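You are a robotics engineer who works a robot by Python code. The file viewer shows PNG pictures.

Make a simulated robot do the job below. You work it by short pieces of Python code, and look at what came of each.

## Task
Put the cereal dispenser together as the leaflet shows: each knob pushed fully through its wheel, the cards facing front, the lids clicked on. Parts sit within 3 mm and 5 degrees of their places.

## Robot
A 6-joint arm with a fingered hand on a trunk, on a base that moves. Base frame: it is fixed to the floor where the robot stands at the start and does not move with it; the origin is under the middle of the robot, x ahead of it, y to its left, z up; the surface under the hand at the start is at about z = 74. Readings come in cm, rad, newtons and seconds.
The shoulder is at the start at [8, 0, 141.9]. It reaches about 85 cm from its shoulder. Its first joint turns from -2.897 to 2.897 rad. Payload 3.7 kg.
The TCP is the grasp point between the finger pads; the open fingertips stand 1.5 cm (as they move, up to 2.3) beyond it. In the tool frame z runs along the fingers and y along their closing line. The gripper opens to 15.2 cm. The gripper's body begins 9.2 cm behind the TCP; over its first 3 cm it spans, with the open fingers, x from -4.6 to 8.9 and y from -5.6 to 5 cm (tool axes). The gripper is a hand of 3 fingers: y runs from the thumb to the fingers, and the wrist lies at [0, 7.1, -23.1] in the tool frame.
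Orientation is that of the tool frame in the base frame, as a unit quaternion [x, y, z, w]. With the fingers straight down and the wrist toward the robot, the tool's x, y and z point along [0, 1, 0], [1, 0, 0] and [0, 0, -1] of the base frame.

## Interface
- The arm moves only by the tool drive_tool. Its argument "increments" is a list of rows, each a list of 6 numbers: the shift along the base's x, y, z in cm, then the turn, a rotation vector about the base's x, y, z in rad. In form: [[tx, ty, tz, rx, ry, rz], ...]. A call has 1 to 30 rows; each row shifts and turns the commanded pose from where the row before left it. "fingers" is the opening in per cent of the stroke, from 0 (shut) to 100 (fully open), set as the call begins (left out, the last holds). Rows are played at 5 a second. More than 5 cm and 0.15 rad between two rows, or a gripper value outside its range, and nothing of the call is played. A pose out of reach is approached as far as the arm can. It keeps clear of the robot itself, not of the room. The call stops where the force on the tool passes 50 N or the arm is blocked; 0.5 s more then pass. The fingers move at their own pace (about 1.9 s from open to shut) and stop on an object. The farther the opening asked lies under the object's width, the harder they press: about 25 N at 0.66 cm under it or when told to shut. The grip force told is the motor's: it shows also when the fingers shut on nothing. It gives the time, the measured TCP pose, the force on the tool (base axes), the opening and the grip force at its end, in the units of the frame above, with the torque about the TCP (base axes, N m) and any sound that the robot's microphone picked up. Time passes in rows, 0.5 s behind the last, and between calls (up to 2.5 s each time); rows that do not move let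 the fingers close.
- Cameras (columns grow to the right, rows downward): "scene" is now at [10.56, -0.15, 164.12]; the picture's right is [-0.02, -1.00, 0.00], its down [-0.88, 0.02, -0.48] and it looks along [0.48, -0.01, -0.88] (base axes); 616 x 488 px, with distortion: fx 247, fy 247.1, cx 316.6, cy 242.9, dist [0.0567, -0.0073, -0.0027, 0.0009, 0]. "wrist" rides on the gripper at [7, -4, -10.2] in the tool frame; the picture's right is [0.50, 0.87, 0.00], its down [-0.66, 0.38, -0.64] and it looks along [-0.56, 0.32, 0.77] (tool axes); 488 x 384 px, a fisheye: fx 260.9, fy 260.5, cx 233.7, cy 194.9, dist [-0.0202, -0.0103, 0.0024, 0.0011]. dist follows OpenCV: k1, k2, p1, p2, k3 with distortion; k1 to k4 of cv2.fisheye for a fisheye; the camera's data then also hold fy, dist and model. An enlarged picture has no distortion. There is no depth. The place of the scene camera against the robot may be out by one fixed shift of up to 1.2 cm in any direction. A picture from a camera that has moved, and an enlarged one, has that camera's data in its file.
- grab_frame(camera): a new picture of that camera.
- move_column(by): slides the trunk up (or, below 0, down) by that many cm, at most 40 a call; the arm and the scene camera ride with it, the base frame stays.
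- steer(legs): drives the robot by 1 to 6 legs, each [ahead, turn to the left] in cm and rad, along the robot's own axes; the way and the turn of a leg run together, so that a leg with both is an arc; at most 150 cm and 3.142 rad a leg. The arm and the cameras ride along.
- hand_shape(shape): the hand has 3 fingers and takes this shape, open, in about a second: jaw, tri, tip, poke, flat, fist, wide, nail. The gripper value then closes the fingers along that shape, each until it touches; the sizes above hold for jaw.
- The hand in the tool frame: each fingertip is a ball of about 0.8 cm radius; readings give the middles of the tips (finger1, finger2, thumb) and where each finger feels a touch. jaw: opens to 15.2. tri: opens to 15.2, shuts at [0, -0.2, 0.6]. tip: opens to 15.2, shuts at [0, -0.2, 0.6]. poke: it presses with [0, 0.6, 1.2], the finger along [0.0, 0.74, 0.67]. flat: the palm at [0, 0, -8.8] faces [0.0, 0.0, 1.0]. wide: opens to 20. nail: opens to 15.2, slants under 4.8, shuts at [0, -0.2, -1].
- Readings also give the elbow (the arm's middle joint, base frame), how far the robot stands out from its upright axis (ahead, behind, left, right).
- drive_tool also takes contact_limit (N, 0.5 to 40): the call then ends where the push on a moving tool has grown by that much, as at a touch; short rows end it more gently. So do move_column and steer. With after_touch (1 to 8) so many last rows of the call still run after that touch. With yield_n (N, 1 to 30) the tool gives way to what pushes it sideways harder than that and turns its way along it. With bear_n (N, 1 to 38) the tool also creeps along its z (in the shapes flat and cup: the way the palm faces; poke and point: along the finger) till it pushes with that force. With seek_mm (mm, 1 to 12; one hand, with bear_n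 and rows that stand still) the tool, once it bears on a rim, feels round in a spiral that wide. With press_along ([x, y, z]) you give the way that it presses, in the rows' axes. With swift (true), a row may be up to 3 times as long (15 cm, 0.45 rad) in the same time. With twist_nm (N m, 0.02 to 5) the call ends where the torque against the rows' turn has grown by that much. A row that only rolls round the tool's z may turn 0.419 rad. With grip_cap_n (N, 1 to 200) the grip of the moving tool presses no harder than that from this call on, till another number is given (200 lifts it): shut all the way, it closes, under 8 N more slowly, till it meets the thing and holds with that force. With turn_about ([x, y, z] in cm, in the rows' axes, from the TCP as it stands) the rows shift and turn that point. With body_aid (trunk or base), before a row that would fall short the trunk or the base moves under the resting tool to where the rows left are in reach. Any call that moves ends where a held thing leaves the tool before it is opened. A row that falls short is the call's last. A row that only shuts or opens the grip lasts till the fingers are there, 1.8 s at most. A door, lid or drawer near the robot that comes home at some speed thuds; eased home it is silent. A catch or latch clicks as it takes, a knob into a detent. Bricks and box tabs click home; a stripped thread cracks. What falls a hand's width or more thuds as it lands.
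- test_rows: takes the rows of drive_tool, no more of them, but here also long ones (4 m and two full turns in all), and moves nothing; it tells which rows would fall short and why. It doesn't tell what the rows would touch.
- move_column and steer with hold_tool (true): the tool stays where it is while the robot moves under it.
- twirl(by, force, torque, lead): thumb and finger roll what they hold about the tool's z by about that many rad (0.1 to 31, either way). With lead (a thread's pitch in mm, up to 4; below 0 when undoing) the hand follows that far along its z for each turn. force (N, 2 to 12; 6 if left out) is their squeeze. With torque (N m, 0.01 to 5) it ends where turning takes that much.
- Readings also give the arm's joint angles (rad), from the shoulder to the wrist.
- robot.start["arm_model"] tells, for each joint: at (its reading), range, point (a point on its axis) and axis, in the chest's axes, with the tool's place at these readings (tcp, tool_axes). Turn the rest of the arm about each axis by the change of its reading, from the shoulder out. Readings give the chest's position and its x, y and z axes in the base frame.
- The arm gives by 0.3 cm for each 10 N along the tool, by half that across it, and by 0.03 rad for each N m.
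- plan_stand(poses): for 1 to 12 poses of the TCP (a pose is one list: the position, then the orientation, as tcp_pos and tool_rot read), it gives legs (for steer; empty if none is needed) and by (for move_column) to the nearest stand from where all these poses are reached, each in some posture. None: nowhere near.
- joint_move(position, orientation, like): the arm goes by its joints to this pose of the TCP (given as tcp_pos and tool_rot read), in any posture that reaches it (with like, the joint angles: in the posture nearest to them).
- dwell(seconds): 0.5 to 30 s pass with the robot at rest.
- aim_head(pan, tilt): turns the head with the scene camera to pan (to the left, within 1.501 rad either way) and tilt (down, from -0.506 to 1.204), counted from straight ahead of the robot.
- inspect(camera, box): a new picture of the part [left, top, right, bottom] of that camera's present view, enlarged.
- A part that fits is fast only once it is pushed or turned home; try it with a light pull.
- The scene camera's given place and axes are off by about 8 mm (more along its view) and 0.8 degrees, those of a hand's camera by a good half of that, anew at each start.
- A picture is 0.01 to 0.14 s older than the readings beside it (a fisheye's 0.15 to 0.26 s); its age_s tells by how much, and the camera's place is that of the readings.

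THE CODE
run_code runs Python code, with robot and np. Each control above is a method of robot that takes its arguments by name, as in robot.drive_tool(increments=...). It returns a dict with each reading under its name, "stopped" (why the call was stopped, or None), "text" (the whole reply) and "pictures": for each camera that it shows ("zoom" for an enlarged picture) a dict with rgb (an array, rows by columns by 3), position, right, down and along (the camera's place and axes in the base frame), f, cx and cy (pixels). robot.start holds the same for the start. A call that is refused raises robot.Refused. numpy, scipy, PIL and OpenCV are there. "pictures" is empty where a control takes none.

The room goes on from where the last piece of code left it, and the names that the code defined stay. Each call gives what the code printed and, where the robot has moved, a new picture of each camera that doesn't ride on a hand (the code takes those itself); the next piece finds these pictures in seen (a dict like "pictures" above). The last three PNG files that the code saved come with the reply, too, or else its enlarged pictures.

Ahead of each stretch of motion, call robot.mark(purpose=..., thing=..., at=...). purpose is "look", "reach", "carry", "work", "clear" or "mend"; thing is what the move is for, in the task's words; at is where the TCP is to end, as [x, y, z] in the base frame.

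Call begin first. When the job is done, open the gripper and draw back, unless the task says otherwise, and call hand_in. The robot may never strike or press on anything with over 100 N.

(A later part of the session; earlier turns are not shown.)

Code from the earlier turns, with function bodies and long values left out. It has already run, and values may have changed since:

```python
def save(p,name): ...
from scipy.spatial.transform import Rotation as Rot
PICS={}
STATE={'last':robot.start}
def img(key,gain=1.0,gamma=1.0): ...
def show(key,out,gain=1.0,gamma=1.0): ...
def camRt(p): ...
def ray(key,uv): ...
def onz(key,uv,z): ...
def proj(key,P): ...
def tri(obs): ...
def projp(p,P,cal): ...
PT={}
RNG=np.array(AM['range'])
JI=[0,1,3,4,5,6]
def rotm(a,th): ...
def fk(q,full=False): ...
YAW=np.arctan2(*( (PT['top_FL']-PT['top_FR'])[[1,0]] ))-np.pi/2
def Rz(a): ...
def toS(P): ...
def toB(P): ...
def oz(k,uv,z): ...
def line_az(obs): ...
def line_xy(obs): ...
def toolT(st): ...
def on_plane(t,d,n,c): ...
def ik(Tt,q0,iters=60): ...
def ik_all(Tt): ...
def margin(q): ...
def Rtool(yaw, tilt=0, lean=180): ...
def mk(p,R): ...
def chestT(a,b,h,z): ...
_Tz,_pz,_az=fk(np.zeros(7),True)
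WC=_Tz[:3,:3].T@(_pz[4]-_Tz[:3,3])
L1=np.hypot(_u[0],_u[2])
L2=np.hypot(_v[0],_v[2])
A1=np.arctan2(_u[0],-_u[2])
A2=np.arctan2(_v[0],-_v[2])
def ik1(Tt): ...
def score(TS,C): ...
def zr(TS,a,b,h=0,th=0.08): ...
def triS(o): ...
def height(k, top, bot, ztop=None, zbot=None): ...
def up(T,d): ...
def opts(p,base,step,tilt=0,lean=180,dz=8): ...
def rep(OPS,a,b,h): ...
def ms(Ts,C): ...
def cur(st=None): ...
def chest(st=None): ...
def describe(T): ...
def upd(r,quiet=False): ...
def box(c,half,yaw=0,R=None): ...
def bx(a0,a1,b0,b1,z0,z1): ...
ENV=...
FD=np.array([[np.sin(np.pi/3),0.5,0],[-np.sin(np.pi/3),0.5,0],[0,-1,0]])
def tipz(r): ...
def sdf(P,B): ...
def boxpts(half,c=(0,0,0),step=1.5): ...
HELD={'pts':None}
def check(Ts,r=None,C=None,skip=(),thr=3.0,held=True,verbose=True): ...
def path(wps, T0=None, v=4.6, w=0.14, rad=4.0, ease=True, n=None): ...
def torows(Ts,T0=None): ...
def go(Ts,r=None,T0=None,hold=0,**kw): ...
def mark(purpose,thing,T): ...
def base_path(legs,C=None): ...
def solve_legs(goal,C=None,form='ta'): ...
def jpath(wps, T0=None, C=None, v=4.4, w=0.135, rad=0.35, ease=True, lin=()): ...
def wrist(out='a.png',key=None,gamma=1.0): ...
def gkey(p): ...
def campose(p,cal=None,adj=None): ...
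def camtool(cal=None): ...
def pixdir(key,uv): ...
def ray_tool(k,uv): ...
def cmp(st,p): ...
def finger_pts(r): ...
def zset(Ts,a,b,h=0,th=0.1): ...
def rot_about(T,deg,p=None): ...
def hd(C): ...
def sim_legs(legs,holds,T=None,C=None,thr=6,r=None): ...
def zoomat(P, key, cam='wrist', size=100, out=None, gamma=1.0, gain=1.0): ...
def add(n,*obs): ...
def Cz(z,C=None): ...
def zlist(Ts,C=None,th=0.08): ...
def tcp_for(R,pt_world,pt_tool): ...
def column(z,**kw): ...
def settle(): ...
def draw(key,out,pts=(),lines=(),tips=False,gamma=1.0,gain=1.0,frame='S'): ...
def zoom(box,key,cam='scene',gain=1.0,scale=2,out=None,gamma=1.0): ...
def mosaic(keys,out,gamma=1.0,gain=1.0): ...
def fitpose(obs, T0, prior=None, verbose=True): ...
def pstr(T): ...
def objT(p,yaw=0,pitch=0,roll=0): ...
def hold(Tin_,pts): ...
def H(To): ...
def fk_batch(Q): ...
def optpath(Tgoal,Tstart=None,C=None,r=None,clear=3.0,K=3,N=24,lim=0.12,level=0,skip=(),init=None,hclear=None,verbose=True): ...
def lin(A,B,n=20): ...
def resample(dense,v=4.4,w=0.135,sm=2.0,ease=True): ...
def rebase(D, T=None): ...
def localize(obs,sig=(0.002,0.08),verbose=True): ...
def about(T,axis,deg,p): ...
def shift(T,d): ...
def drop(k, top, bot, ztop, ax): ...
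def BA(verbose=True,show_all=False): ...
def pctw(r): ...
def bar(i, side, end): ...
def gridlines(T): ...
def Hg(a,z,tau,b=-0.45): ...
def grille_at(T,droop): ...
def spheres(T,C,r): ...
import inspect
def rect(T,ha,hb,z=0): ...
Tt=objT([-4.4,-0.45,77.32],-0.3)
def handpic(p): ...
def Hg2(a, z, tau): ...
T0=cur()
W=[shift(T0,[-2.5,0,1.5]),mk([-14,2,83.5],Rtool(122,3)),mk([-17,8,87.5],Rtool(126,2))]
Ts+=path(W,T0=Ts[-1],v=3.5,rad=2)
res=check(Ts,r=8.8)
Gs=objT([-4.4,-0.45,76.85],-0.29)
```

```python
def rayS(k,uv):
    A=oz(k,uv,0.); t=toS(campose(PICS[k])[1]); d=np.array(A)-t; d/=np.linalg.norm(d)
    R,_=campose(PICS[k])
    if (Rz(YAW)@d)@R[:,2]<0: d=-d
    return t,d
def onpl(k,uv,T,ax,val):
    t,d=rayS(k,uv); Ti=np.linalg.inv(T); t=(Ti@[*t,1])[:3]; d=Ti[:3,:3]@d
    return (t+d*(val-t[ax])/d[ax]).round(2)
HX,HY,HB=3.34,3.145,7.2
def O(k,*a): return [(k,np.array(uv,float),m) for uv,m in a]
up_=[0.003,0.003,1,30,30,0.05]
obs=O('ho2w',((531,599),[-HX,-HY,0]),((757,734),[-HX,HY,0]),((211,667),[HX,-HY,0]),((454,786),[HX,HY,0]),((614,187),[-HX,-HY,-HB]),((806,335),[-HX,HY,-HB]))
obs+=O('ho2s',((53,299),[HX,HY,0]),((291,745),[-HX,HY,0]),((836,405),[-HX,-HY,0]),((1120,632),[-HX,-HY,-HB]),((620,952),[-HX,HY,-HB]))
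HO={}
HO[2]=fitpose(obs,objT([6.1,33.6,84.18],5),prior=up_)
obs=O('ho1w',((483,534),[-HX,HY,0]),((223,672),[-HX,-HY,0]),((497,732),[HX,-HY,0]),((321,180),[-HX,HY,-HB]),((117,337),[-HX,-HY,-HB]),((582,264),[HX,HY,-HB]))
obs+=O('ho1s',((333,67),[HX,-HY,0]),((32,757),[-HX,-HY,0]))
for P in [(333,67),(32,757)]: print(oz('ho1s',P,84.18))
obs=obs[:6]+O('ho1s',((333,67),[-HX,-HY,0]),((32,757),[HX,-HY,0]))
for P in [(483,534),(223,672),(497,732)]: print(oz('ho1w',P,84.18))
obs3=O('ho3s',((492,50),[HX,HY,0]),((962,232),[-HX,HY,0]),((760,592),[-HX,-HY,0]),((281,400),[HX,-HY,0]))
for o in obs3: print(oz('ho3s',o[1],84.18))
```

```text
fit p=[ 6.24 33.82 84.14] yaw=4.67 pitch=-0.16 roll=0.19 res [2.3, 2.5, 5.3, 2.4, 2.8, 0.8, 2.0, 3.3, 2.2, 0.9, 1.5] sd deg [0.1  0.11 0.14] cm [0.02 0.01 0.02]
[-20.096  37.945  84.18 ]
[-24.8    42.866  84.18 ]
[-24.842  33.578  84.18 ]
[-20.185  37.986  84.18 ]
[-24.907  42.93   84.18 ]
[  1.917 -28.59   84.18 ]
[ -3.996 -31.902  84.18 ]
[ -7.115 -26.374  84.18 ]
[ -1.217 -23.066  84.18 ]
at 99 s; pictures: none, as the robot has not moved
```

```python
HX,HY,HB=3.37,3.17,7.2
obs=O('ho2w',((531,599),[-HX,-HY,0]),((757,734),[-HX,HY,0]),((211,667),[HX,-HY,0]),((454,786),[HX,HY,0]),((614,187),[-HX,-HY,-HB]),((806,335),[-HX,HY,-HB]))
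obs+=O('ho2s',((53,299),[HX,HY,0]),((291,745),[-HX,HY,0]),((836,405),[-HX,-HY,0]),((1120,632),[-HX,-HY,-HB]),((620,952),[-HX,HY,-HB]))
HO[2]=fitpose(obs,objT([6.1,33.6,84.18],5),prior=up_)
obs=O('ho1w',((483,534),[-HX,HY,0]),((223,672),[-HX,-HY,0]),((497,732),[HX,-HY,0]),((321,180),[-HX,HY,-HB]),((117,337),[-HX,-HY,-HB]),((582,264),[HX,HY,-HB]))+O('ho1s',((333,67),[-HX,-HY,0]),((32,757),[HX,-HY,0]))
HO[1]=fitpose(obs,objT([-24.85,38.2,84.18],133.7),prior=up_)
obs=O('ho3s',((492,50),[HX,-HY,0]),((962,232),[-HX,-HY,0]),((760,592),[-HX,HY,0]),((281,400),[HX,HY,0]),((279,714),[HX,HY,-HB]),((918,551),[-HX,-HY,-HB]))
HO[3]=fitpose(obs,objT([-2.6,-27.5,84.18],28.8),prior=up_)
print('ho2 front hole w',[onpl('ho2w',uv,HO[2],0,-HX).tolist() for uv in [(679,386),(711,403),(702,465),(670,443)]])
print('ho2 front hole s',[onpl('ho2s',uv,HO[2],0,-HX).tolist() for uv in [(686,711),(769,661),(808,690),(727,742)]])
print('ho2 back hole s',[onpl('ho2s',uv,HO[2],0,HX-0.3).tolist() for uv in [(465,305),(540,257),(582,292),(503,342)]])
print('ho1 hole',[onpl('ho1w',uv,HO[1],0,-HX).tolist() for uv in [(236,383),(274,365),(292,407),(253,433)]])
print('ho3 hole',[onpl('ho3s',uv,HO[3],0,-HX).tolist() for uv in [(858,545),(856,590),(824,640),(826,596)]])
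print('inner rim',[onpl('ho2s',uv,HO[2],2,0).tolist() for uv in [(100,303),(572,19),(790,400),(310,695)]])
print('cradle at wall',[onpl('ho2s',uv,HO[2],0,HX-0.3).tolist() for uv in [(168,355),(267,292),(388,297),(487,365),(535,130),(607,96)]])
for x in (HX-0.6,HX-0.7,HX-0.8):
    print('cradle front',x,[onpl('ho2s',uv,HO[2],0,x).tolist() for uv in [(184,378),(286,316),(404,323),(503,395),(636,314),(540,233),(549,155)]])
print('spout',[onpl('ho2w',uv,HO[2],2,74.08-HO[2][2,3]).tolist() for uv in [(622,98),(459,146),(748,205)]],[onpl('ho1w',uv,HO[1],2,74.08-HO[1][2,3]).tolist() for uv in [(283,117),(158,214),(436,166)]])
print('spout knee',[onpl('ho2w',uv,HO[2],0,x).tolist() for x in(-2.5,) for uv in [(612,147),(762,268)]],[onpl('ho2w',uv,HO[2],1,-2.5).tolist() for uv in [(612,147),(406,214)]])
```

```text
fit p=[ 6.26 33.83 84.13] yaw=4.61 pitch=-0.13 roll=0.11 res [1.8, 1.8, 2.4, 1.2, 3.3, 0.9, 2.2, 2.0, 1.0, 2.4, 0.9] sd deg [0.1  0.11 0.13] cm [0.02 0.01 0.02]
fit p=[-24.81  38.19  84.26] yaw=133.47 pitch=-0.31 roll=0.09 res [4.0, 1.8, 4.0, 1.0, 2.5, 6.2, 6.6, 1.8] sd deg [0.14 0.12 0.17] cm [0.01 0.02 0.02]
fit p=[ -2.59 -27.49  84.18] yaw=29.44 pitch=-0.12 roll=-0.15 res [1.1, 1.7, 1.4, 0.4, 1.4, 1.6] sd deg [0.12 0.13 0.16] cm [0.03 0.03 0.05]
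ho2 front hole w [[-3.37, -0.46, -4.61], [-3.37, 0.52, -4.71], [-3.37, 0.54, -3.58], [-3.37, -0.44, -3.58]]
ho2 front hole s [[-3.37, 0.48, -3.61], [-3.37, -0.5, -3.65], [-3.37, -0.49, -4.6], [-3.37, 0.51, -4.61]]
ho2 back hole s [[3.07, 0.45, -3.71], [3.07, -0.5, -3.67], [3.07, -0.47, -4.69], [3.07, 0.53, -4.72]]
ho1 hole [[-3.37, -0.53, -4.69], [-3.37, 0.5, -4.56], [-3.37, 0.53, -3.65], [-3.37, -0.56, -3.63]]
ho3 hole [[-3.37, -0.53, -3.68], [-3.37, -0.67, -4.9], [-3.37, 0.41, -4.67], [-3.37, 0.54, -3.48]]
inner rim [[2.96, 2.77, 0.0], [2.97, -2.81, 0.0], [-3.0, -2.79, 0.0], [-2.97, 2.77, 0.0]]
cradle at wall [[3.07, 2.86, -1.6], [3.07, 1.65, -1.55], [3.07, 0.9, -2.81], [3.07, 0.85, -4.94], [3.07, -1.58, -1.54], [3.07, -2.38, -1.69]]
cradle front 2.77 [[2.77, 2.85, -1.72], [2.77, 1.64, -1.71], [2.77, 0.93, -2.98], [2.77, 0.92, -5.2], [2.77, -0.75, -5.21], [2.77, -0.8, -2.86], [2.77, -1.55, -1.68]]
cradle front 2.67 [[2.67, 2.82, -1.58], [2.67, 1.61, -1.58], [2.67, 0.89, -2.85], [2.67, 0.88, -5.06], [2.67, -0.78, -5.07], [2.67, -0.83, -2.72], [2.67, -1.57, -1.54]]
cradle front 2.5700000000000003 [[2.57, 2.78, -1.45], [2.57, 1.57, -1.44], [2.57, 0.86, -2.71], [2.57, 0.85, -4.92], [2.57, -0.81, -4.93], [2.57, -0.86, -2.59], [2.57, -1.6, -1.41]]
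spout [[-1.96, -1.97, -10.05], [2.13, -2.01, -10.05], [-1.89, 2.54, -10.05]] [[-1.87, 1.9, -10.18], [-1.95, -2.18, -10.18], [2.44, 1.93, -10.18]]
spout knee [[-2.5, -2.54, -8.53], [-2.5, 2.55, -8.51]] [[-2.46, -2.5, -8.56], [2.56, -2.5, -8.41]]
at 99 s; pictures: none, as the robot has not moved
```

```python
for i in HO:
    T=HO[i]; yaw=np.degrees(np.arctan2(T[1,0],T[0,0])); HO[i]=objT([T[0,3],T[1,3],84.18],yaw); ENV['ho%d'%i]=box([T[0,3],T[1,3],79.13],[HX,HY,5.05],yaw)
def yawof(T): return np.degrees(np.arctan2(T[1,0],T[0,0]))
HOLE={'L':np.array([-0.28,11.96]),'M':np.array([-0.30,-0.55]),'R':np.array([-0.33,-13.05])}
def seat(h,yaw=0): return objT([*HOLE[h],94.31],yaw-0.15)
def hograsp(k):
    # grasp in the housing frame; odd finger on the face whose normal is n
    psi=k*30
    for d in (180,60,-60):
        if (psi+d)%90==0: n=(psi+d)%360
    ho,hs=(HX,HY) if n%180==0 else (HY,HX)
    r=(hs+0.72)/0.866; off=ho+0.72-r
    return mk([off*np.cos(np.radians(n)),off*np.sin(np.radians(n)),-1.4],Rtool(psi)),r
def rng(z): 
    z=[x[0] for x in z]; return f'{z[0]}-{z[-1]}' if z else '-'
C=chest()
for i,h in ((1,'M'),(1,'L'),(2,'M'),(2,'L'),(3,'R')):
    print('ho',i,'->',h)
    for k in range(12):
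        Gh,r=hograsp(k); A=HO[i]@Gh
        za=zlist([A,up(A,10)])
        if not za: continue
        s=f"  k={k} psi={(yawof(HO[i])+k*30+180)%360-180:.0f} pick {rng(za)}"
        for y in (0,180):
            B=seat(h,y)@Gh; zb=zlist([B,up(B,5)]); s+=f" | place psi {(y+k*30+180)%360-180} {rng(zb)}"
        print(s)
```

```text
ho 1 -> M
  k=0 psi=133 pick 146-146 | place psi 0 - | place psi -180 138-146
  k=1 psi=163 pick 134-146 | place psi 30 - | place psi -150 122-146
  k=2 psi=-167 pick 128-146 | place psi 60 - | place psi -120 130-146
  k=4 psi=-107 pick 128-146 | place psi 120 122-146 | place psi -60 -
  k=5 psi=-77 pick 134-146 | place psi 150 130-146 | place psi -30 -
  k=6 psi=-47 pick 144-146 | place psi -180 138-146 | place psi 0 -
ho 1 -> L
  k=0 psi=133 pick 146-146 | place psi 0 - | place psi -180 -
  k=1 psi=163 pick 134-146 | place psi 30 - | place psi -150 122-146
  k=2 psi=-167 pick 128-146 | place psi 60 - | place psi -120 128-146
  k=4 psi=-107 pick 128-146 | place psi 120 128-146 | place psi -60 -
  k=5 psi=-77 pick 134-146 | place psi 150 122-146 | place psi -30 -
  k=6 psi=-47 pick 144-146 | place psi -180 - | place psi 0 -
ho 2 -> M
  k=5 psi=155 pick 104-124 | place psi 150 130-146 | place psi -30 -
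  k=6 psi=-175 pick 104-130 | place psi -180 138-146 | place psi 0 -
  k=7 psi=-145 pick 124-128 | place psi -150 122-146 | place psi 30 -
  k=8 psi=-115 pick 104-122 | place psi -120 130-146 | place psi 60 -
ho 2 -> L
  k=5 psi=155 pick 104-124 | place psi 150 122-146 | place psi -30 -
  k=6 psi=-175 pick 104-130 | place psi -180 - | place psi 0 -
  k=7 psi=-145 pick 124-128 | place psi -150 122-146 | place psi 30 -
  k=8 psi=-115 pick 104-122 | place psi -120 128-146 | place psi 60 -
ho 3 -> R
  k=2 psi=89 pick 104-120 | place psi 60 132-132 | place psi -120 128-134
  k=3 psi=119 pick 104-128 | place psi 90 122-142 | place psi -90 -
  k=5 psi=179 pick 104-120 | place psi 150 - | place psi -30 -
at 99 s; pictures: none, as the robot has not moved
```

```python
def ikv(T,S):
    # T tool pose; S: n x 4 (a,b,heading deg,z). returns margin, q, E, W, shoulder (world)
    h=np.radians(S[:,2]); c,s=np.cos(h),np.sin(h); Z=np.zeros(len(S)); I=np.ones(len(S))
    RC=np.stack([c,-s,Z,s,c,Z,Z,Z,I],1).reshape(-1,3,3); tC=S[:,[0,1,3]]
    Ww=T[:3,:3]@WC+T[:3,3]; W=np.einsum('nji,nj->ni',RC,Ww-tC); d=W-_pz[1]; rho=np.hypot(d[:,0],d[:,1]); D=np.linalg.norm(d,axis=1)
    e=np.arccos(np.clip((D*D-L1*L1-L2*L2)/(2*L1*L2),-1,1)); q4=e-(A2-A1); q2=np.arctan2(rho,-d[:,2])-np.arctan2(L2*np.sin(e),L1+L2*np.cos(e))-A1; q1=-np.arctan2(d[:,1],d[:,0])
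    c1,s1=np.cos(-q1),np.sin(-q1); c2,s2=np.cos(-(q2+q4)),np.sin(-(q2+q4))
    R3=RC@np.stack([c1,-s1,Z,s1,c1,Z,Z,Z,I],1).reshape(-1,3,3)@np.stack([c2,Z,s2,Z,I,Z,-s2,Z,c2],1).reshape(-1,3,3)
    Rw=R3.transpose(0,2,1)@(T[:3,:3]@_Tz[:3,:3].T)
    B=np.arccos(np.clip(Rw[:,2,2],-1,1)); A=np.arctan2(Rw[:,1,2],Rw[:,0,2]); Cc=np.arctan2(Rw[:,2,1],-Rw[:,2,0])
    E=_pz[1]+L1*np.stack([np.sin(q2+A1)*c1,np.sin(q2+A1)*s1,-np.cos(q2+A1)],1)
    q=np.stack([q1,q2,Z,q4,-A,-B,-Cc],1)
    m=np.minimum((q[:,JI]-RNG[JI,0]).min(1),(RNG[JI,1]-q[:,JI]).min(1)); m=np.minimum(m,(L1+L2-D)/10); m=np.minimum(m,B-0.1)
    for P in (E,W):
        dx=np.maximum(np.maximum(P[:,0]+8,-19.5-P[:,0]),0); dy=np.maximum(np.abs(P[:,1])-11.2,0); m=np.minimum(m,(np.hypot(dx,dy)-7)/20)
    Ew=np.einsum('nij,nj->ni',RC,E)+tC; Sw=RC@_pz[1]+tC
    return m,q,Ew,Ww,Sw
def feas(Ts,S,obst=('leaflet',)):
    mm=np.full(len(S),9.)
    for T in Ts:
        m,q,E,W,Sh=ikv(T,S); f=np.linspace(0,1,6)[:,None,None]
        X=np.concatenate([E*(1-f)+W*f,Sh*(1-f)+E*f]).reshape(-1,3)
        for n in obst:
            B=ENV[n] if isinstance(n,str) else n
            m=np.minimum(m,(sdf(X,B).reshape(12,-1).min(0)-5.7)/15)
        mm=np.minimum(mm,m)
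    return mm,q
def tiltabout(T,tilt,lean):
    l=np.radians(lean); return about(T,np.array([-np.sin(l),np.cos(l),0]),tilt,T[:3,3])
BS=np.arange(-35,46,5); HS=np.arange(-80,81,20); ZS=np.arange(104,148,3)
GR=np.array([[-58,b,h,z] for b in BS for h in HS for z in ZS],float)
def table(name,options,obst=('leaflet',)):
    # options: label -> (pick poses, place poses); same base place and heading, trunk free
    best=np.full((len(BS),len(HS)),-9.); lab=np.empty(best.shape,object)
    for l,(A,B) in options.items():
        ma,qa=feas(A,GR,obst); mb,qb=feas(B,GR,obst); sh=(len(BS),len(HS),len(ZS))
        ma=ma.reshape(sh); mb=mb.reshape(sh); ia=ma.argmax(2); ib=mb.argmax(2)
        q7a=np.take_along_axis(qa[:,6].reshape(sh),ia[...,None],2)[...,0]; q7b=np.take_along_axis(qb[:,6].reshape(sh),ib[...,None],2)[...,0]
        m=np.minimum(ma.max(2),mb.max(2)); m[np.abs(q7a-q7b)>2.6]=-5
        u=m>best; best[u]=m[u]; lab[u]=l
    print(name,' '.join(f"{b}:{best[i].max():.2f}[{HS[best[i]>0.1].min()}..{HS[best[i]>0.1].max()}]{lab[i,best[i].argmax()]}" for i,b in enumerate(BS) if best[i].max()>0.1))
    return best,lab
TB={}
for i,h in ((1,'M'),(1,'L'),(2,'M'),(2,'L'),(3,'R')):
    o={}
    for k in range(12):
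        Gh,r=hograsp(k)
        for y in (0,180): o[f'k{k}y{y}']=([HO[i]@Gh,up(HO[i]@Gh,4)],[seat(h,y)@Gh,up(seat(h,y)@Gh,4)])
    TB[f'ho{i}{h}']=table(f'ho{i}{h}',o)
WH={1:objT([-29.7,48,76.25],90),2:objT([-30.2,55.3,76.25],90),3:objT([13,-21,76.25],0)}
for i,h in ((1,'L'),(1,'M'),(2,'L'),(2,'M'),(3,'R')):
    o={}
    for psi in range(30,390,60):
        Gw=mk([0,0,2.5],Rtool(psi))
        for rl in (30,-30):
            A=WH[i]@objT([0,0,0],0,0,rl)@Gw
            for y in (0,180):
                B=objT([*HOLE[h],92.1],y)@Gw; o[f'p{psi}r{rl}y{y}']=([A,up(A,4)],[B,up(B,5)])
    TB[f'w{i}{h}']=table(f'w{i}{h}',o)
```

```text
ho1M -15:0.13[40..60]k3y0 -10:0.17[0..80]k3y0 -5:0.19[-40..60]k3y0 0:0.22[-40..60]k3y0 5:0.18[-60..80]k6y0 10:0.24[-60..80]k6y0 15:0.23[-40..80]k6y0 20:0.23[-80..20]k6y0 25:0.23[-80..0]k6y0 30:0.16[-80..-20]k6y0 35:0.11[40..40]k10y180 45:0.11[-40..-40]k10y180
ho1L -15:0.11[20..40]k4y180 -10:0.14[-20..80]k4y180 -5:0.16[-20..60]k0y180 0:0.17[-40..60]k7y0 5:0.17[-60..80]k7y0 10:0.18[-60..80]k7y0 15:0.18[-40..80]k11y180 20:0.18[-60..80]k11y180 25:0.12[-60..20]k3y180 30:0.18[-80..80]k11y180 35:0.19[-80..80]k10y180 40:0.24[-20..60]k10y180 45:0.27[-80..40]k10y180
ho2M 0:0.11[20..20]k8y0 5:0.30[0..60]k8y0 10:0.38[-20..80]k8y0 15:0.32[-40..80]k8y0 20:0.37[-60..80]k7y0 25:0.39[-80..60]k7y0 30:0.39[-80..60]k7y0 35:0.37[-80..40]k4y0 40:0.32[-60..0]k4y0 45:0.13[-40..-40]k4y0
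ho2L 0:0.16[0..20]k6y0 5:0.30[-20..60]k8y0 10:0.42[-20..80]k5y0 15:0.42[-40..80]k8y0 20:0.41[-60..80]k5y0 25:0.42[-80..80]k7y0 30:0.48[-80..80]k7y0 35:0.48[-80..80]k7y0 40:0.45[-80..60]k4y0 45:0.43[-80..40]k4y0
ho3R -35:0.20[-60..80]k8y0 -30:0.22[-80..80]k4y0 -25:0.22[-80..80]k7y0 -20:0.23[-80..80]k7y0 -15:0.22[-80..80]k4y0 -10:0.22[-80..60]k3y0 -5:0.20[-80..60]k3y0 0:0.20[-80..40]k3y0 5:0.17[-60..20]k3y0 10:0.15[-40..20]k3y0
w1L -20:0.18[40..80]p150r-30y0 -15:0.25[0..80]p150r-30y0 -10:0.30[-40..80]p150r-30y0 -5:0.37[-40..80]p150r-30y0 0:0.44[-60..80]p150r-30y0 5:0.50[-60..80]p150r-30y0 10:0.53[-80..80]p210r-30y0 15:0.50[-80..80]p210r-30y0 20:0.46[-80..80]p210r-30y0 25:0.46[-80..80]p210r-30y0 30:0.47[-80..80]p210r-30y0 35:0.41[-80..60]p210r-30y0 40:0.43[-80..40]p210r-30y0 45:0.35[-80..0]p90r-30y0
w1M -20:0.25[40..80]p210r-30y0 -15:0.33[0..80]p210r-30y0 -10:0.43[-40..80]p210r-30y0 -5:0.50[-60..80]p210r-30y0 0:0.57[-60..80]p210r-30y0 5:0.62[-60..80]p210r-30y0 10:0.57[-80..80]p210r-30y0 15:0.52[-80..80]p210r-30y0 20:0.46[-80..80]p210r-30y0 25:0.46[-80..60]p210r-30y0 30:0.39[-80..40]p210r-30y0 35:0.34[-80..20]p90r30y0 40:0.18[-40..-20]p90r30y0
w2L -15:0.14[60..80]p150r-30y0 -10:0.21[20..80]p210r-30y0 -5:0.29[-20..80]p210r-30y0 0:0.38[-40..80]p210r-30y0 5:0.47[-60..80]p210r-30y0 10:0.53[-60..80]p210r-30y0 15:0.59[-60..80]p210r-30y0 20:0.55[-80..80]p210r-30y0 25:0.47[-80..80]p210r-30y0 30:0.45[-80..80]p210r-30y0 35:0.48[-80..60]p210r-30y0 40:0.44[-80..40]p210r-30y0 45:0.35[-80..20]p210r-30y0
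w2M -15:0.19[60..80]p210r-30y0 -10:0.43[20..80]p210r-30y0 -5:0.50[-20..80]p210r-30y0 0:0.57[-60..80]p210r-30y0 5:0.62[-60..80]p210r-30y0 10:0.61[-60..80]p210r-30y0 15:0.53[-80..80]p210r-30y0 20:0.48[-80..80]p210r-30y0 25:0.45[-80..60]p210r-30y0 30:0.39[-80..40]p210r-30y0 35:0.34[-80..20]p90r30y0 40:0.18[-40..-20]p90r30y0
w3R -5:0.13[20..40]p150r-30y0 0:0.17[-20..20]p150r-30y0 5:0.13[-40..-20]p150r-30y0
at 99 s; pictures: none, as the robot has not moved
```

```python
KN={1:objT([-16.98,5.6,76.22],-79.8),2:objT([13.6,4.7,76.22],-40),3:objT([13.6,-44.8,76.22],4)}
for i,hs in ((1,'LMR'),(2,'LMR'),(3,'LMR')):
  for h in hs:
    o={}
    for psi in (0,120,-120):
        for tl in (0,15,30):
            Gk=tiltabout(mk([-1.7,0,0.6],Rtool(psi)),tl,180); A=KN[i]@Gk; B=objT([-5.65,HOLE[h][1],90.19])@Gk
            o[f'p{psi}t{tl}']=([A,up(A,4)],[B,shift(B,[-8,0,0])])
    TB[f'k{i}{h}']=table(f'k{i}{h}',o)
HP={1:objT([-7.8,34.6,90.32],60),2:objT([17.3,27.1,90.32],80.7-180),3:objT([-3.8,-40.6,90.32],76.3)}
for i,h,ps in ((1,'L',(-90,30,150)),(1,'M',range(0,360,30)),(2,'L',(-90,30,150)),(2,'M',range(0,360,30)),(3,'R',(90,-150,-30)),(3,'M',range(0,360,30))):
    o={}
    for psi in ps:
        for tl,ln in ((0,0),(15,180),(15,135),(15,225),(15,90),(15,270)):
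            Gk=tiltabout(mk([0,0,-2],Rtool(psi)),tl,ln); A=HP[i]@Gk; B=objT([*HOLE[h],109.3])@Gk
            o[f'p{psi}t{tl}l{ln}']=([A,up(A,4)],[B,up(B,3)])
    TB[f'h{i}{h}']=table(f'h{i}{h}',o)
for n,b,h in (('Y',42,'L'),('P',57.4,'M'),('G',49.7,'R')):
    o={}
    for psi in (60,180,-60):
        for tl in (0,12,25):
            Gk=tiltabout(mk([2,0,0],Rtool(psi)),tl,180); A=objT([19.1,b,79.2])@Gk; B=objT([-6.1,HOLE[h][1],105])@Gk
            o[f'p{psi}t{tl}']=([A,up(A,4)],[B,up(B,3)])
    TB[f'c{n}']=table(f'c{n}',o)
    table('  pick only',{l:(a,a) for l,(a,b_) in o.items()}); table('  place only',{l:(b_,b_) for l,(a,b_) in o.items()})
```

```text
k1L -30:0.12[40..40]p0t30 -25:0.19[-20..60]p0t30 -20:0.23[-20..80]p0t30 -15:0.23[-60..80]p0t30 -10:0.20[-60..80]p0t30 -5:0.19[-80..-20]p0t30 0:0.18[-80..-40]p0t30 5:0.13[-80..-80]p0t30 10:0.13[-80..40]p120t0 15:0.15[20..80]p120t0 20:0.20[-40..80]p120t15 25:0.30[-40..80]p-120t0 30:0.30[-80..80]p120t15 35:0.33[-80..80]p120t30 40:0.32[-80..80]p120t15 45:0.33[-80..80]p120t30
k1M -35:0.24[0..80]p0t30 -30:0.22[-40..80]p0t30 -25:0.23[-60..80]p0t30 -20:0.22[-80..80]p0t30 -15:0.18[-80..-40]p0t30 -10:0.15[-80..-60]p0t30 -5:0.12[-80..-80]p0t30 5:0.12[80..80]p0t30 10:0.16[40..80]p0t30 15:0.17[20..80]p0t30 20:0.20[-80..80]p120t15 25:0.24[-80..80]p120t15 30:0.29[-80..80]p120t30 35:0.27[-80..80]p120t30 40:0.28[-80..80]p120t30 45:0.27[-80..80]p120t30
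k1R -35:0.13[0..80]p0t30 -30:0.14[-40..-20]p0t30 -25:0.13[-80..-40]p0t30 -20:0.13[-80..-80]p0t30 -15:0.10[-80..-80]p0t30 -10:0.11[80..80]p0t30 -5:0.14[60..80]p0t30 0:0.19[40..80]p0t30 5:0.20[-80..80]p0t30 10:0.22[-80..60]p0t30 15:0.24[-80..80]p0t30 20:0.24[-80..80]p0t30 25:0.22[-80..80]p120t30 30:0.24[-60..80]p120t30 35:0.22[-80..20]p120t30 40:0.22[-80..-20]p120t30 45:0.17[-80..-40]p120t30
k2L -10:0.13[40..80]p-120t30 -5:0.24[0..80]p-120t30 0:0.34[-40..80]p-120t30 5:0.44[-80..80]p-120t30 10:0.45[-80..80]p-120t30 15:0.50[-80..80]p-120t15 20:0.51[-80..80]p-120t15 25:0.51[-80..80]p-120t30 30:0.60[-80..60]p-120t30 35:0.54[-80..40]p-120t30 40:0.41[-80..20]p-120t30 45:0.28[-60..0]p-120t30
k2M -10:0.13[40..80]p-120t30 -5:0.24[0..80]p-120t30 0:0.30[-40..80]p-120t15 5:0.37[-80..80]p-120t15 10:0.42[-80..80]p-120t15 15:0.41[-80..60]p-120t15 20:0.42[-80..60]p-120t15 25:0.41[-80..60]p-120t15 30:0.31[-80..60]p120t30 35:0.29[-80..20]p120t30 40:0.24[-80..0]p-120t30 45:0.14[-60..-40]p-120t30
k2R -10:0.13[40..80]p-120t30 -5:0.21[0..80]p-120t15 0:0.30[-40..80]p-120t15 5:0.35[-80..60]p-120t15 10:0.32[-80..60]p-120t15 15:0.35[-80..60]p-120t15 20:0.26[-80..60]p120t30 25:0.26[-80..40]p120t30 30:0.26[-80..40]p120t30 35:0.22[-40..20]p120t30 40:0.14[-40..-20]p120t30
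k3L 
k3M 
k3R 
h1L -25:0.28[20..80]p150t15l180 -20:0.32[-20..80]p150t15l180 -15:0.34[-40..80]p150t15l135 -10:0.33[-80..80]p150t15l135 -5:0.33[-80..80]p150t15l135 0:0.27[-80..80]p150t15l135 5:0.24[-80..80]p150t15l135 10:0.17[-80..80]p-90t15l135 15:0.13[-80..-40]p-90t15l135 20:0.15[-80..-80]p-90t15l135 25:0.12[-80..-80]p-90t15l135 30:0.10[-80..-80]p-90t15l90 45:0.11[0..0]p30t15l135
h1M -25:0.28[20..80]p150t15l180 -20:0.37[-20..80]p120t15l180 -15:0.41[-40..80]p120t15l180 -10:0.44[-80..80]p120t15l180 -5:0.50[-80..80]p210t15l180 0:0.57[-80..80]p210t15l135 5:0.57[-80..80]p210t15l180 10:0.54[-80..80]p120t15l90 15:0.57[-80..80]p210t15l180 20:0.56[-80..80]p210t15l180 25:0.56[-80..80]p90t15l135 30:0.58[-80..80]p90t15l135 35:0.61[-80..60]p90t15l135 40:0.62[-80..60]p180t15l135 45:0.57[-80..20]p180t15l135
h2L 
h2M 
h3R -35:0.16[20..80]p-150t15l90 -30:0.15[-20..60]p-150t15l90 -25:0.17[-80..20]p-150t15l90 -20:0.16[-80..0]p-150t15l90 -15:0.13[-60..-60]p-150t15l90
h3M -30:0.10[-40..-40]p240t15l90 -25:0.10[-40..-40]p240t15l90
cY 
  pick only 20:0.16[0..40]p180t25 25:0.23[-20..40]p180t25 30:0.19[-20..20]p180t25 35:0.14[-40..-20]p180t25
  place only -35:0.65[-20..80]p180t25 -30:0.73[-60..80]p180t25 -25:0.76[-80..80]p180t25 -20:0.70[-80..80]p180t25 -15:0.61[-80..80]p180t25 -10:0.53[-80..80]p180t25 -5:0.42[-80..60]p180t25 0:0.34[-80..20]p180t25 5:0.24[-80..-20]p180t25 10:0.12[-80..-80]p180t25 15:0.14[60..80]p180t25 20:0.27[20..80]p180t25 25:0.37[-20..80]p180t25 30:0.44[-80..80]p180t25 35:0.55[-80..80]p180t25 40:0.61[-80..80]p180t25 45:0.73[-80..80]p180t25
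cP 
  pick only 35:0.15[20..20]p180t25 40:0.22[-20..40]p180t25 45:0.19[-20..20]p180t25
  place only -35:0.75[-80..80]p180t25 -30:0.64[-80..80]p180t25 -25:0.58[-80..80]p180t25 -20:0.47[-80..80]p180t25 -15:0.40[-80..40]p180t25 -10:0.28[-80..0]p180t25 -5:0.18[-80..-40]p180t25 5:0.21[40..80]p180t25 10:0.31[0..80]p180t25 15:0.42[-40..80]p180t25 20:0.50[-80..80]p180t25 25:0.61[-80..80]p180t25 30:0.67[-80..80]p180t25 35:0.72[-80..80]p180t25 40:0.72[-80..60]p180t25 45:0.66[-80..20]p180t25
cG 
  pick only 30:0.21[0..40]p180t25 35:0.22[-20..20]p180t25 40:0.17[-40..0]p180t25 45:0.10[-40..-40]p180t25
  place only -35:0.53[-80..80]p180t25 -30:0.42[-80..60]p180t25 -25:0.34[-80..20]p180t25 -20:0.24[-80..-20]p180t25 -15:0.12[-80..-80]p180t25 -10:0.14[60..80]p180t25 -5:0.27[20..80]p180t25 0:0.37[-20..80]p180t25 5:0.44[-80..80]p180t25 10:0.55[-80..80]p180t25 15:0.61[-80..80]p180t25 20:0.73[-80..80]p180t25 25:0.72[-80..80]p180t25 30:0.71[-80..40]p180t25 35:0.63[-80..20]p180t25 40:0.35[-80..-20]p180t25
at 99 s; pictures: none, as the robot has not moved
```

```python
def Snow(z=None,C=None):
    C=chest() if C is None else C
    z=np.atleast_1d(C[2,3] if z is None else z); return np.array([[C[0,3],C[1,3],hd(C),zz] for zz in z],float)
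print(hd(chest()),A1,A2)
ZZ=np.arange(112,148,2)
def search_ho(i,hs,S,tilts=(0,8,15),top=8):
    out=[]
    for h in hs:
      for k in range(12):
        G0,r=hograsp(k)
        for tl in tilts:
          for ln in (range(0,360,30) if tl else [0]):
            Gh=tiltabout(G0,tl,ln); A=HO[i]@Gh; ma,qa=feas([up(A,7),A],S)
            if ma.max()<0.1: continue
            for y in (0,180):
                B=seat(h,y)@Gh; mb,qb=feas([up(B,4),B],S); m=np.minimum(ma,mb); m[np.abs(qa[:,6]-qb[:,6])>2.6]=-9; j=m.argmax()
                if m[j]>0.1: out.append((round(m[j]-tl*0.004,2),h,k,tl,ln,y,S[j].round().tolist(),f'z {S[m>0.1,3].min()}-{S[m>0.1,3].max()}',qa[j,4:].round(2).tolist(),qb[j,4:].round(2).tolist()))
    out.sort(key=lambda x:-x[0])
    seen_=set()
    for o in out:
        if (o[1],o[2],o[3],o[5]) in seen_: continue
        seen_.add((o[1],o[2],o[3],o[5])); print(o)
        if len(seen_)>=top: break
search_ho(1,'LM',Snow(ZZ),top=14); print(); search_ho(2,'LM',Snow(ZZ),top=14); print(); search_ho(3,'R',Snow(ZZ))
```

```text
-32.65703755528847 0.10227318208690012 -0.13318633424110946
(np.float64(0.21), 'M', 2, 15, 180, 0, [-58.0, 16.0, -33.0, 146.0], 'z 140.0-146.0', [-0.1, -0.87, -2.55], [-0.6, -1.6, -1.09])
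(np.float64(0.17), 'M', 6, 8, 210, 0, [-58.0, 16.0, -33.0, 146.0], 'z 144.0-146.0', [0.78, -1.58, 1.25], [0.36, -0.91, 2.74])
(np.float64(0.15), 'M', 2, 8, 150, 0, [-58.0, 16.0, -33.0, 144.0], 'z 142.0-144.0', [-0.34, -0.9, -2.4], [-0.68, -1.69, -1.09])
(np.float64(0.15), 'M', 6, 0, 0, 0, [-58.0, 16.0, -33.0, 146.0], 'z 142.0-146.0', [0.69, -1.53, 1.32], [0.21, -0.98, 2.82])
(np.float64(0.14), 'M', 6, 15, 180, 0, [-58.0, 16.0, -33.0, 146.0], 'z 142.0-146.0', [0.89, -1.6, 1.1], [0.37, -0.76, 2.69])
(np.float64(0.09), 'L', 4, 8, 0, 180, [-58.0, 16.0, -33.0, 146.0], 'z 146.0-146.0', [0.25, -0.87, 2.51], [0.57, -1.73, 0.9])
(np.float64(0.08), 'L', 2, 8, 180, 0, [-58.0, 16.0, -33.0, 146.0], 'z 146.0-146.0', [-0.3, -0.89, -2.42], [-0.56, -1.73, -0.88])
(np.float64(0.08), 'L', 4, 15, 300, 180, [-58.0, 16.0, -33.0, 146.0], 'z 146.0-146.0', [0.23, -1.07, 2.57], [0.38, -1.7, 1.05])
(np.float64(0.07), 'L', 2, 15, 180, 0, [-58.0, 16.0, -33.0, 146.0], 'z 146.0-146.0', [-0.1, -0.87, -2.55], [-0.58, -1.75, -0.88])
(np.float64(0.07), 'L', 7, 15, 60, 0, [-58.0, 16.0, -33.0, 146.0], 'z 146.0-146.0', [0.46, -1.63, 0.93], [0.12, -1.13, 2.61])
(np.float64(0.07), 'M', 7, 15, 60, 0, [-58.0, 16.0, -33.0, 146.0], 'z 146.0-146.0', [0.46, -1.63, 0.93], [0.24, -1.14, 2.33])
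(np.float64(0.05), 'M', 1, 15, 180, 0, [-58.0, 16.0, -33.0, 146.0], 'z 146.0-146.0', [-0.39, -1.15, -1.91], [-0.39, -1.71, -0.66])
(np.float64(0.04), 'L', 11, 15, 120, 180, [-58.0, 16.0, -33.0, 146.0], 'z 146.0-146.0', [-0.45, -1.66, -0.88], [-0.13, -1.13, -2.59])
(np.float64(0.04), 'M', 4, 15, 330, 180, [-58.0, 16.0, -33.0, 146.0], 'z 146.0-146.0', [0.11, -0.99, 2.63], [0.41, -1.74, 0.72])

(np.float64(0.3), 'L', 5, 15, 210, 0, [-58.0, 16.0, -33.0, 128.0], 'z 118.0-134.0', [-0.56, -1.04, -2.07], [-0.24, -1.49, -2.61])
(np.float64(0.25), 'L', 5, 8, 180, 0, [-58.0, 16.0, -33.0, 126.0], 'z 120.0-130.0', [-0.64, -1.15, -2.1], [-0.38, -1.61, -2.68])
(np.float64(0.24), 'L', 8, 15, 180, 0, [-58.0, 16.0, -33.0, 130.0], 'z 122.0-134.0', [0.56, -0.93, 2.05], [0.67, -1.61, 2.12])
(np.float64(0.17), 'L', 7, 15, 210, 0, [-58.0, 16.0, -33.0, 134.0], 'z 122.0-136.0', [0.43, -0.57, 2.61], [0.54, -1.28, 2.56])
(np.float64(0.17), 'M', 7, 15, 210, 0, [-58.0, 16.0, -33.0, 134.0], 'z 122.0-136.0', [0.43, -0.57, 2.61], [0.74, -1.38, 2.31])
(np.float64(0.16), 'M', 8, 15, 180, 0, [-58.0, 16.0, -33.0, 132.0], 'z 124.0-134.0', [0.6, -0.86, 1.99], [0.8, -1.67, 1.85])
(np.float64(0.15), 'L', 8, 8, 180, 0, [-58.0, 16.0, -33.0, 128.0], 'z 124.0-130.0', [0.56, -1.03, 2.11], [0.66, -1.73, 2.21])
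(np.float64(0.15), 'M', 4, 15, 180, 0, [-58.0, 16.0, -33.0, 122.0], 'z 118.0-126.0', [-0.81, -1.45, -1.58], [-0.51, -1.7, -2.41])
(np.float64(0.14), 'L', 7, 8, 210, 0, [-58.0, 16.0, -33.0, 132.0], 'z 122.0-132.0', [0.3, -0.71, 2.73], [0.45, -1.43, 2.64])
(np.float64(0.14), 'M', 7, 8, 210, 0, [-58.0, 16.0, -33.0, 132.0], 'z 122.0-132.0', [0.3, -0.71, 2.73], [0.62, -1.5, 2.4])
(np.float64(0.13), 'L', 7, 0, 0, 0, [-58.0, 16.0, -33.0, 128.0], 'z 124.0-128.0', [0.21, -0.89, 2.82], [0.36, -1.64, 2.71])
(np.float64(0.13), 'M', 7, 0, 0, 0, [-58.0, 16.0, -33.0, 128.0], 'z 124.0-128.0', [0.21, -0.89, 2.82], [0.5, -1.67, 2.49])
(np.float64(0.12), 'L', 5, 0, 0, 0, [-58.0, 16.0, -33.0, 122.0], 'z 122.0-124.0', [-0.55, -1.26, -2.2], [-0.38, -1.8, -2.75])
(np.float64(0.12), 'M', 5, 15, 240, 0, [-58.0, 16.0, -33.0, 122.0], 'z 118.0-132.0', [-0.36, -1.25, -2.23], [0.07, -1.68, -2.82])

(np.float64(0.11), 'R', 3, 0, 0, 0, [-58.0, 16.0, -33.0, 128.0], 'z 128.0-128.0', [-0.34, -0.93, -2.59], [-0.66, -1.7, -2.07])
(np.float64(0.07), 'R', 3, 8, 210, 0, [-58.0, 16.0, -33.0, 128.0], 'z 128.0-128.0', [-0.16, -0.92, -2.67], [-0.55, -1.7, -2.07])
at 99 s; pictures: none, as the robot has not moved
```

```python
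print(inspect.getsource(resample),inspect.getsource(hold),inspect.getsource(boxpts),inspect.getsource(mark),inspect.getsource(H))
def hog(k,tl,ln,depth=2.2):
    G0,r=hograsp(k); G0[2,3]=-depth+0.6
    l=np.radians(ln); return about(G0,np.array([-np.sin(l),np.cos(l),0]),tl,np.array([G0[0,3],G0[1,3],-depth])),r
Gh,rg=hog(2,14,170,2.4)
A=HO[1]@Gh; B=seat('M')@Gh
print(describe(A),describe(B),rg,zlist([A,up(A,7),B,up(B,5)]))
for d in FD: print((Gh@[*(d*rg+[0,0,0.6]),1])[:3].round(2))
C1=Cz(145); T1=up(cur(),6)
D=optpath(up(A,6),T1,C1,r=6,clear=3,skip=())+lin(up(A,6),A)[1:]
Ts=resample(D); res=check(Ts,r=6.0,C=C1)
for T in Ts: print(describe(T))
```

```text
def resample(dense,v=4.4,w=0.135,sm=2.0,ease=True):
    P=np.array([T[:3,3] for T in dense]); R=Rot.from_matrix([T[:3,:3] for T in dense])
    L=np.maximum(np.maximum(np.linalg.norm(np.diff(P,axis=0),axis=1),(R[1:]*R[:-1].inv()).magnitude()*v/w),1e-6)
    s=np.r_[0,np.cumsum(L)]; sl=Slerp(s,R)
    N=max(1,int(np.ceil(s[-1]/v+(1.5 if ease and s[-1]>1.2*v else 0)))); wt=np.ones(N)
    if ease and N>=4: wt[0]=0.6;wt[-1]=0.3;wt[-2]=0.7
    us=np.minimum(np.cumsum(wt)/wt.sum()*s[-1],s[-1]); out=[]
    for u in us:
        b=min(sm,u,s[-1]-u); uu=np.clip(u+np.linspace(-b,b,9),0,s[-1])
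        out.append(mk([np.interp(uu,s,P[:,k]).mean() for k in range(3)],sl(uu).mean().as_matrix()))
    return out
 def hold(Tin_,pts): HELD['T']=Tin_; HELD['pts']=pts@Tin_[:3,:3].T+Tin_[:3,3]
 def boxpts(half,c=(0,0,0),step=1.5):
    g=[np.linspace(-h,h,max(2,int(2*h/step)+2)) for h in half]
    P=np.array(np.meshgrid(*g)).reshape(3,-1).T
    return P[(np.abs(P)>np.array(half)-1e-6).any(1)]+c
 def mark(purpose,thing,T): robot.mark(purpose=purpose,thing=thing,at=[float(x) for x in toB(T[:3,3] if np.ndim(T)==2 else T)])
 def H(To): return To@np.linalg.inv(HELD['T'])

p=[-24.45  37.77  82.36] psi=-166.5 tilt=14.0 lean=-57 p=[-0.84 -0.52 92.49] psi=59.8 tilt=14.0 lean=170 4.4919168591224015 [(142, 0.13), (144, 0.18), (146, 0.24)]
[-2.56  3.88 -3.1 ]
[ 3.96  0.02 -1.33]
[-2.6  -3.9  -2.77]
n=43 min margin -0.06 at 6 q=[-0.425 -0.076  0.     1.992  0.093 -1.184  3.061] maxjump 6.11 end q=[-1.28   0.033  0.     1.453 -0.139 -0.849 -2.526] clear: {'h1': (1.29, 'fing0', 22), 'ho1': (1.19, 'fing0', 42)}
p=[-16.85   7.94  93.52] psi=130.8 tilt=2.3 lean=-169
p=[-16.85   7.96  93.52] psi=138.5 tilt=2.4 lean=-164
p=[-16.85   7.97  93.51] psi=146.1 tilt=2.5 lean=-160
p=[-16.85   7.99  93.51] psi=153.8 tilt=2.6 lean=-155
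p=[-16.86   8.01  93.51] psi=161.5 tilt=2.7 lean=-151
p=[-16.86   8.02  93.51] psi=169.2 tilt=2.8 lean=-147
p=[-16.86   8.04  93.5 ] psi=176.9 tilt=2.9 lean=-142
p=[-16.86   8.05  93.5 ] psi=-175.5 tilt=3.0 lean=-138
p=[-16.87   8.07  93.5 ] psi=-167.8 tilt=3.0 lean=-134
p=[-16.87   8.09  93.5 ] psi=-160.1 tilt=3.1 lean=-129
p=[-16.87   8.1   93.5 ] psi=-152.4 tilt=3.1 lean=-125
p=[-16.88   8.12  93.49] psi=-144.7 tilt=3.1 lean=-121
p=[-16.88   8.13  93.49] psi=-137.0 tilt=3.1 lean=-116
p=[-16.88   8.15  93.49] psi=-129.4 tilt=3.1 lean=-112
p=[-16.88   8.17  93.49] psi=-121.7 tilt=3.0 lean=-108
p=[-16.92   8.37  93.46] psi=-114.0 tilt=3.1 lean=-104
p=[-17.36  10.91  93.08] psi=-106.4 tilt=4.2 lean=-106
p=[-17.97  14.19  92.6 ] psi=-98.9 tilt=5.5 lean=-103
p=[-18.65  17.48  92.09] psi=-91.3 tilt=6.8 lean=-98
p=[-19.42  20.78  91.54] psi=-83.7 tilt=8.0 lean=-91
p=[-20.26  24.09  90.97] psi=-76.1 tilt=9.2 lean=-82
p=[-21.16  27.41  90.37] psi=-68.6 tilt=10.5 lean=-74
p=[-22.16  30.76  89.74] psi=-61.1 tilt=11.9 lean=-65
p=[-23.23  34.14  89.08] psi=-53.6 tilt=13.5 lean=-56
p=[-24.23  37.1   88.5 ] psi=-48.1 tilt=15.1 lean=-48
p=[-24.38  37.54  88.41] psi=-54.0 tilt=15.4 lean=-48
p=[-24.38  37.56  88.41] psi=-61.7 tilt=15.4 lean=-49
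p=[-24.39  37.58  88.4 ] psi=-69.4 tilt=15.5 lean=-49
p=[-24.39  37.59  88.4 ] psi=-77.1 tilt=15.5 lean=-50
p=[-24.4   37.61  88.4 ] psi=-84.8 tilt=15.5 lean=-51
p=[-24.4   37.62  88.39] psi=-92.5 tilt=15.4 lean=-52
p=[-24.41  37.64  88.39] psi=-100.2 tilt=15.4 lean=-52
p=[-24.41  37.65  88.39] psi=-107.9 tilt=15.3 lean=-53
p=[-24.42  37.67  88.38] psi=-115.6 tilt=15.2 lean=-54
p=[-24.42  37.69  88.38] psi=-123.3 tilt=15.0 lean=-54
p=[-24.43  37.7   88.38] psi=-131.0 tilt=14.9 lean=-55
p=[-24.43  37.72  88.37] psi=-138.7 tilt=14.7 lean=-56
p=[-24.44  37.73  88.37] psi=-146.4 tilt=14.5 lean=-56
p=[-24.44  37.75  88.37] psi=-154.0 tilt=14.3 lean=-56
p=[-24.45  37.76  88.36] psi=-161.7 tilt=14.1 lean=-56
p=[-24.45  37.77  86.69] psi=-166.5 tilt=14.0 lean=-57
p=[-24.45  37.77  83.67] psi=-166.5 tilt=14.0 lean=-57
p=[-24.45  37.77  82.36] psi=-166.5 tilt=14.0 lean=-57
at 99 s; pictures: none, as the robot has not moved
```

```python
q=np.array(STATE['last']['joint angles']); print(describe(chest()@fk(q))); R_,t_,_=fk_batch(q[JI][None]); print(describe(chest()@mk(t_[0],R_[0])))
import dis
used=set()
for n,f in list(globals().items()):
    if inspect.isfunction(f) and f.__globals__ is globals():
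        def names(c):
            s={i.argval for i in dis.get_instructions(c) if i.opname=='LOAD_GLOBAL'}
            for k in c.co_consts:
                if inspect.iscode(k): s|=names(k)
            return s
        used|={x for x in names(f.__code__) if x in globals() and not callable(globals()[x]) and not inspect.ismodule(globals()[x])}
print(sorted(used))
```

```text
p=[ 43.26 -10.32 204.71] psi=-113.2 tilt=3.0 lean=-100
p=[ 43.26 -10.32 204.71] psi=-113.2 tilt=3.0 lean=-100
['A1', 'A2', 'ADJ', 'APT', 'AX', 'BS', 'CAL', 'ENV', 'F2', 'FD', 'GL', 'GR', 'GW', 'HELD', 'HO', 'HOLE', 'HS', 'HX', 'HY', 'JI', 'L1', 'L2', 'M', 'NOM', 'NOMR', 'ORG', 'PICS', 'PT', 'Q0', 'RNG', 'Rh0', 'SAMEZ', 'SIG', 'STATE', 'T0', 'TBS', 'TSB', 'Tin', 'Tin2', 'WC', 'YAW', 'ZFIX', 'ZS', '_Tz', '_pz', '_r', 'pv', 'pvg', 'pvt', 'robot']
at 99 s; pictures: none, as the robot has not moved
```

```python
am=robot.start['arm_model']; _T00=mk(am['tcp'],Rot.from_matrix(np.array(am['tool_axes']).T).as_matrix())
exec(inspect.getsource(fk_batch).replace('T0[','_T00[')); exec(inspect.getsource(fk).replace('@T0','@_T00'))
print(np.abs(fk(np.zeros(7))-_Tz).max(), describe(chest()@fk(q)))
Dn=optpath(up(A,6),T1,C1,r=6,clear=3,skip=())+lin(up(A,6),A)[1:]
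Ts=resample(Dn); res=check(Ts,r=6.0,C=C1)
for T in Ts: print(describe(T))
HOPTS=np.r_[boxpts([HX,HY,3.6],(0,0,-3.6),2.2),boxpts([2.5,2.5,1.4],(0,0,-8.7),2.5)]
hold(np.linalg.inv(Gh),HOPTS)
Dn=lin(A,up(A,4))+optpath(up(B,4.2),up(A,4),C1,r=4.5,clear=2.5,skip=('ho1',),level=3,K=4)[1:]
Tc=resample(Dn); res=check(Tc,r=4.5,C=C1,skip=('ho1',))
for T in Tc: print(describe(T),pstr(T@HELD['T']))
HELD['pts']=None
```

```text
1.1102230246251565e-16 p=[-16.87   7.95  87.4 ] psi=126.2 tilt=2.2 lean=-169
n=12 min margin 0.43 at 5 q=[-1.072 -0.13   0.     1.964 -0.318 -1.293 -2.363] maxjump 0.16 end q=[-1.28   0.033  0.     1.453 -0.139 -0.849 -2.526] clear: {'h1': (1.61, 'cam', 11), 'ho1': (1.19, 'fing0', 11)}
p=[-17.5    9.88  93.22] psi=130.6 tilt=2.3 lean=-144
p=[-18.57  13.08  92.64] psi=137.9 tilt=3.3 lean=-112
p=[-19.67  16.27  92.02] psi=145.2 tilt=4.6 lean=-94
p=[-20.84  19.44  91.46] psi=152.5 tilt=6.1 lean=-83
p=[-22.11  22.6   91.04] psi=159.8 tilt=7.7 lean=-76
p=[-23.46  25.72  90.81] psi=167.1 tilt=9.3 lean=-71
p=[-24.65  28.83  90.59] psi=174.5 tilt=10.9 lean=-67
p=[-25.36  32.04  90.13] psi=-178.1 tilt=12.3 lean=-63
p=[-25.15  35.56  89.17] psi=-170.7 tilt=13.5 lean=-59
p=[-24.46  37.75  86.6 ] psi=-166.6 tilt=14.0 lean=-57
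p=[-24.45  37.77  83.64] psi=-166.5 tilt=14.0 lean=-57
p=[-24.45  37.77  82.36] psi=-166.5 tilt=14.0 lean=-57
n=20 min margin 0.20 at 17 q=[-0.508  0.503  0.     1.341 -0.68  -1.803 -1.332] maxjump 0.17 end q=[-0.467  0.604  0.     1.128 -0.66  -1.772 -1.188] clear: {'table*': (2.54, 'held', 0), 'h1': (2.44, 'fing2', 2), 'h1*': (2.99, 'held', 6), 'top*': (1.3, 'held', 19), 'back*': (2.25, 'held', 19)}
p=[-24.46  37.72  84.91] psi=-166.7 tilt=14.0 lean=-57 p=[-24.82  38.13  86.73] yaw=133.34 pitch=-0.02 roll=-0.03
p=[-24.56  35.79  87.5 ] psi=-171.5 tilt=14.7 lean=-64 p=[-24.89  36.2   89.33] yaw=128.46 pitch=-0.56 roll=-0.69
p=[-24.27  33.36  88.89] psi=-179.0 tilt=14.9 lean=-71 p=[-24.53  33.81  90.72] yaw=120.89 pitch=-0.82 roll=-0.66
p=[-23.47  31.41  89.92] psi=173.3 tilt=14.5 lean=-77 p=[-23.66  31.9   91.74] yaw=113.33 pitch=-0.52 roll=-0.08
p=[-22.32  29.67  90.74] psi=165.7 tilt=13.8 lean=-82 p=[-22.43  30.21  92.56] yaw=105.79 pitch=0.10 roll=0.49
p=[-20.93  27.98  91.51] psi=158.2 tilt=13.1 lean=-89 p=[-20.96  28.55  93.32] yaw=98.24 pitch=0.77 roll=0.78
p=[-19.41  26.14  92.34] psi=150.6 tilt=12.7 lean=-97 p=[-19.37  26.73  94.14] yaw=90.67 pitch=1.24 roll=0.75
p=[-17.85  24.    93.27] psi=143.1 tilt=12.7 lean=-106 p=[-17.74  24.58  95.08] yaw=83.09 pitch=1.27 roll=0.42
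p=[-16.32  21.51  94.28] psi=135.5 tilt=13.2 lean=-115 p=[-16.16  22.05  96.09] yaw=75.52 pitch=0.83 roll=-0.00
p=[-14.88  18.76  95.28] psi=128.0 tilt=14.0 lean=-123 p=[-14.66  19.26  97.1 ] yaw=67.98 pitch=0.07 roll=-0.34
p=[-13.53  15.93  96.17] psi=120.5 tilt=14.8 lean=-131 p=[-13.26  16.38  97.99] yaw=60.44 pitch=-0.74 roll=-0.45
p=[-12.23  13.26  96.88] psi=112.9 tilt=15.4 lean=-137 p=[-11.92  13.65  98.71] yaw=52.87 pitch=-1.33 roll=-0.32
p=[-10.94  10.92  97.39] psi=105.3 tilt=15.5 lean=-144 p=[-10.58  11.26  99.23] yaw=45.29 pitch=-1.50 roll=-0.06
p=[-9.6   8.94 97.77] psi=97.7 tilt=15.2 lean=-151 p=[-9.18  9.22 99.6 ] yaw=37.70 pitch=-1.28 roll=0.13
p=[-8.13  7.17 98.01] psi=90.1 tilt=14.8 lean=-159 p=[-7.67  7.4  99.84] yaw=30.13 pitch=-0.89 roll=0.15
p=[-6.49  5.48 98.12] psi=82.6 tilt=14.5 lean=-167 p=[-5.99  5.66 99.94] yaw=22.56 pitch=-0.47 roll=-0.04
p=[-4.67  3.73 98.04] psi=75.0 tilt=14.2 lean=-176 p=[-4.15  3.85 99.86] yaw=14.99 pitch=-0.14 roll=-0.35
p=[-2.72  1.75 97.62] psi=67.5 tilt=14.1 lean=175 p=[-2.18  1.81 99.44] yaw=7.41 pitch=0.02 roll=-0.52
p=[-1.38  0.19 97.04] psi=62.1 tilt=14.0 lean=171 p=[-0.83  0.19 98.85] yaw=2.11 pitch=0.02 roll=-0.27
p=[-0.84 -0.52 96.69] psi=59.8 tilt=14.0 lean=170 p=[-0.3  -0.55 98.51] yaw=-0.15 pitch=0.00 roll=0.00
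at 99 s; pictures: none, as the robot has not moved
```

```python
mark('reach','housing',A)
r=column(145)
Dn=optpath(up(A,6),r=6,clear=3)+lin(up(A,6),A)[1:]
Ts=resample(Dn); res=check(Ts,r=6.0)
if res[0]>0.1 and res[1]<0.4:
    r=go(Ts,r=5.8,hold=2)
    p=wrist('a.png')
    zoom([110,60,390,340],'ho1g','wrist',out='b.png')
```

```text
t=100.4 p=[-16.89   8.13  93.41] psi=126.2 tilt=2.1 lean=-169 F=[-0.9  0.2  0.7] M=[-0.04 -0.    0.02] w=15.97 g=0.0 stop=None
   q [-0.634, 0.003, 0.0, 1.908, -0.572, -1.471, -2.197] base [-57.9  15.9 145. ] -32.7 tips [[7.62, 4.47, 0.43], [-7.71, 4.37, 0.46], [0.02, -8.74, 0.36]] ['stops so far: 1']
n=12 min margin 0.43 at 5 q=[-1.08  -0.126  0.     1.96  -0.322 -1.295 -2.353] maxjump 0.16 end q=[-1.282  0.032  0.     1.454 -0.14  -0.849 -2.524] clear: {'h1': (1.61, 'cam', 11), 'ho1': (1.19, 'fing0', 11)}
t=103.3 p=[-24.45  37.71  82.32] psi=-166.6 tilt=13.9 lean=-57 F=[ 0.1 -0.1  0.3] M=[ 0.01 -0.02 -0.03] w=9.99 g=0.2 stop=None
   q [-1.279, 0.03, 0.0, 1.459, -0.14, -0.848, -2.527] base [-57.9  15.9 145. ] -32.7 tips [[5.02, 2.83, 0.59], [-5.11, 2.95, 0.63], [-0.04, -5.82, 0.61]] ['mean force: [0.05, 0.43, -0.4]', "joints allow a turn about the tool's z of: [5.76, -0.175]", 'stops so far: 1']
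at 103 s; pictures: scene, a.png, b.png
```

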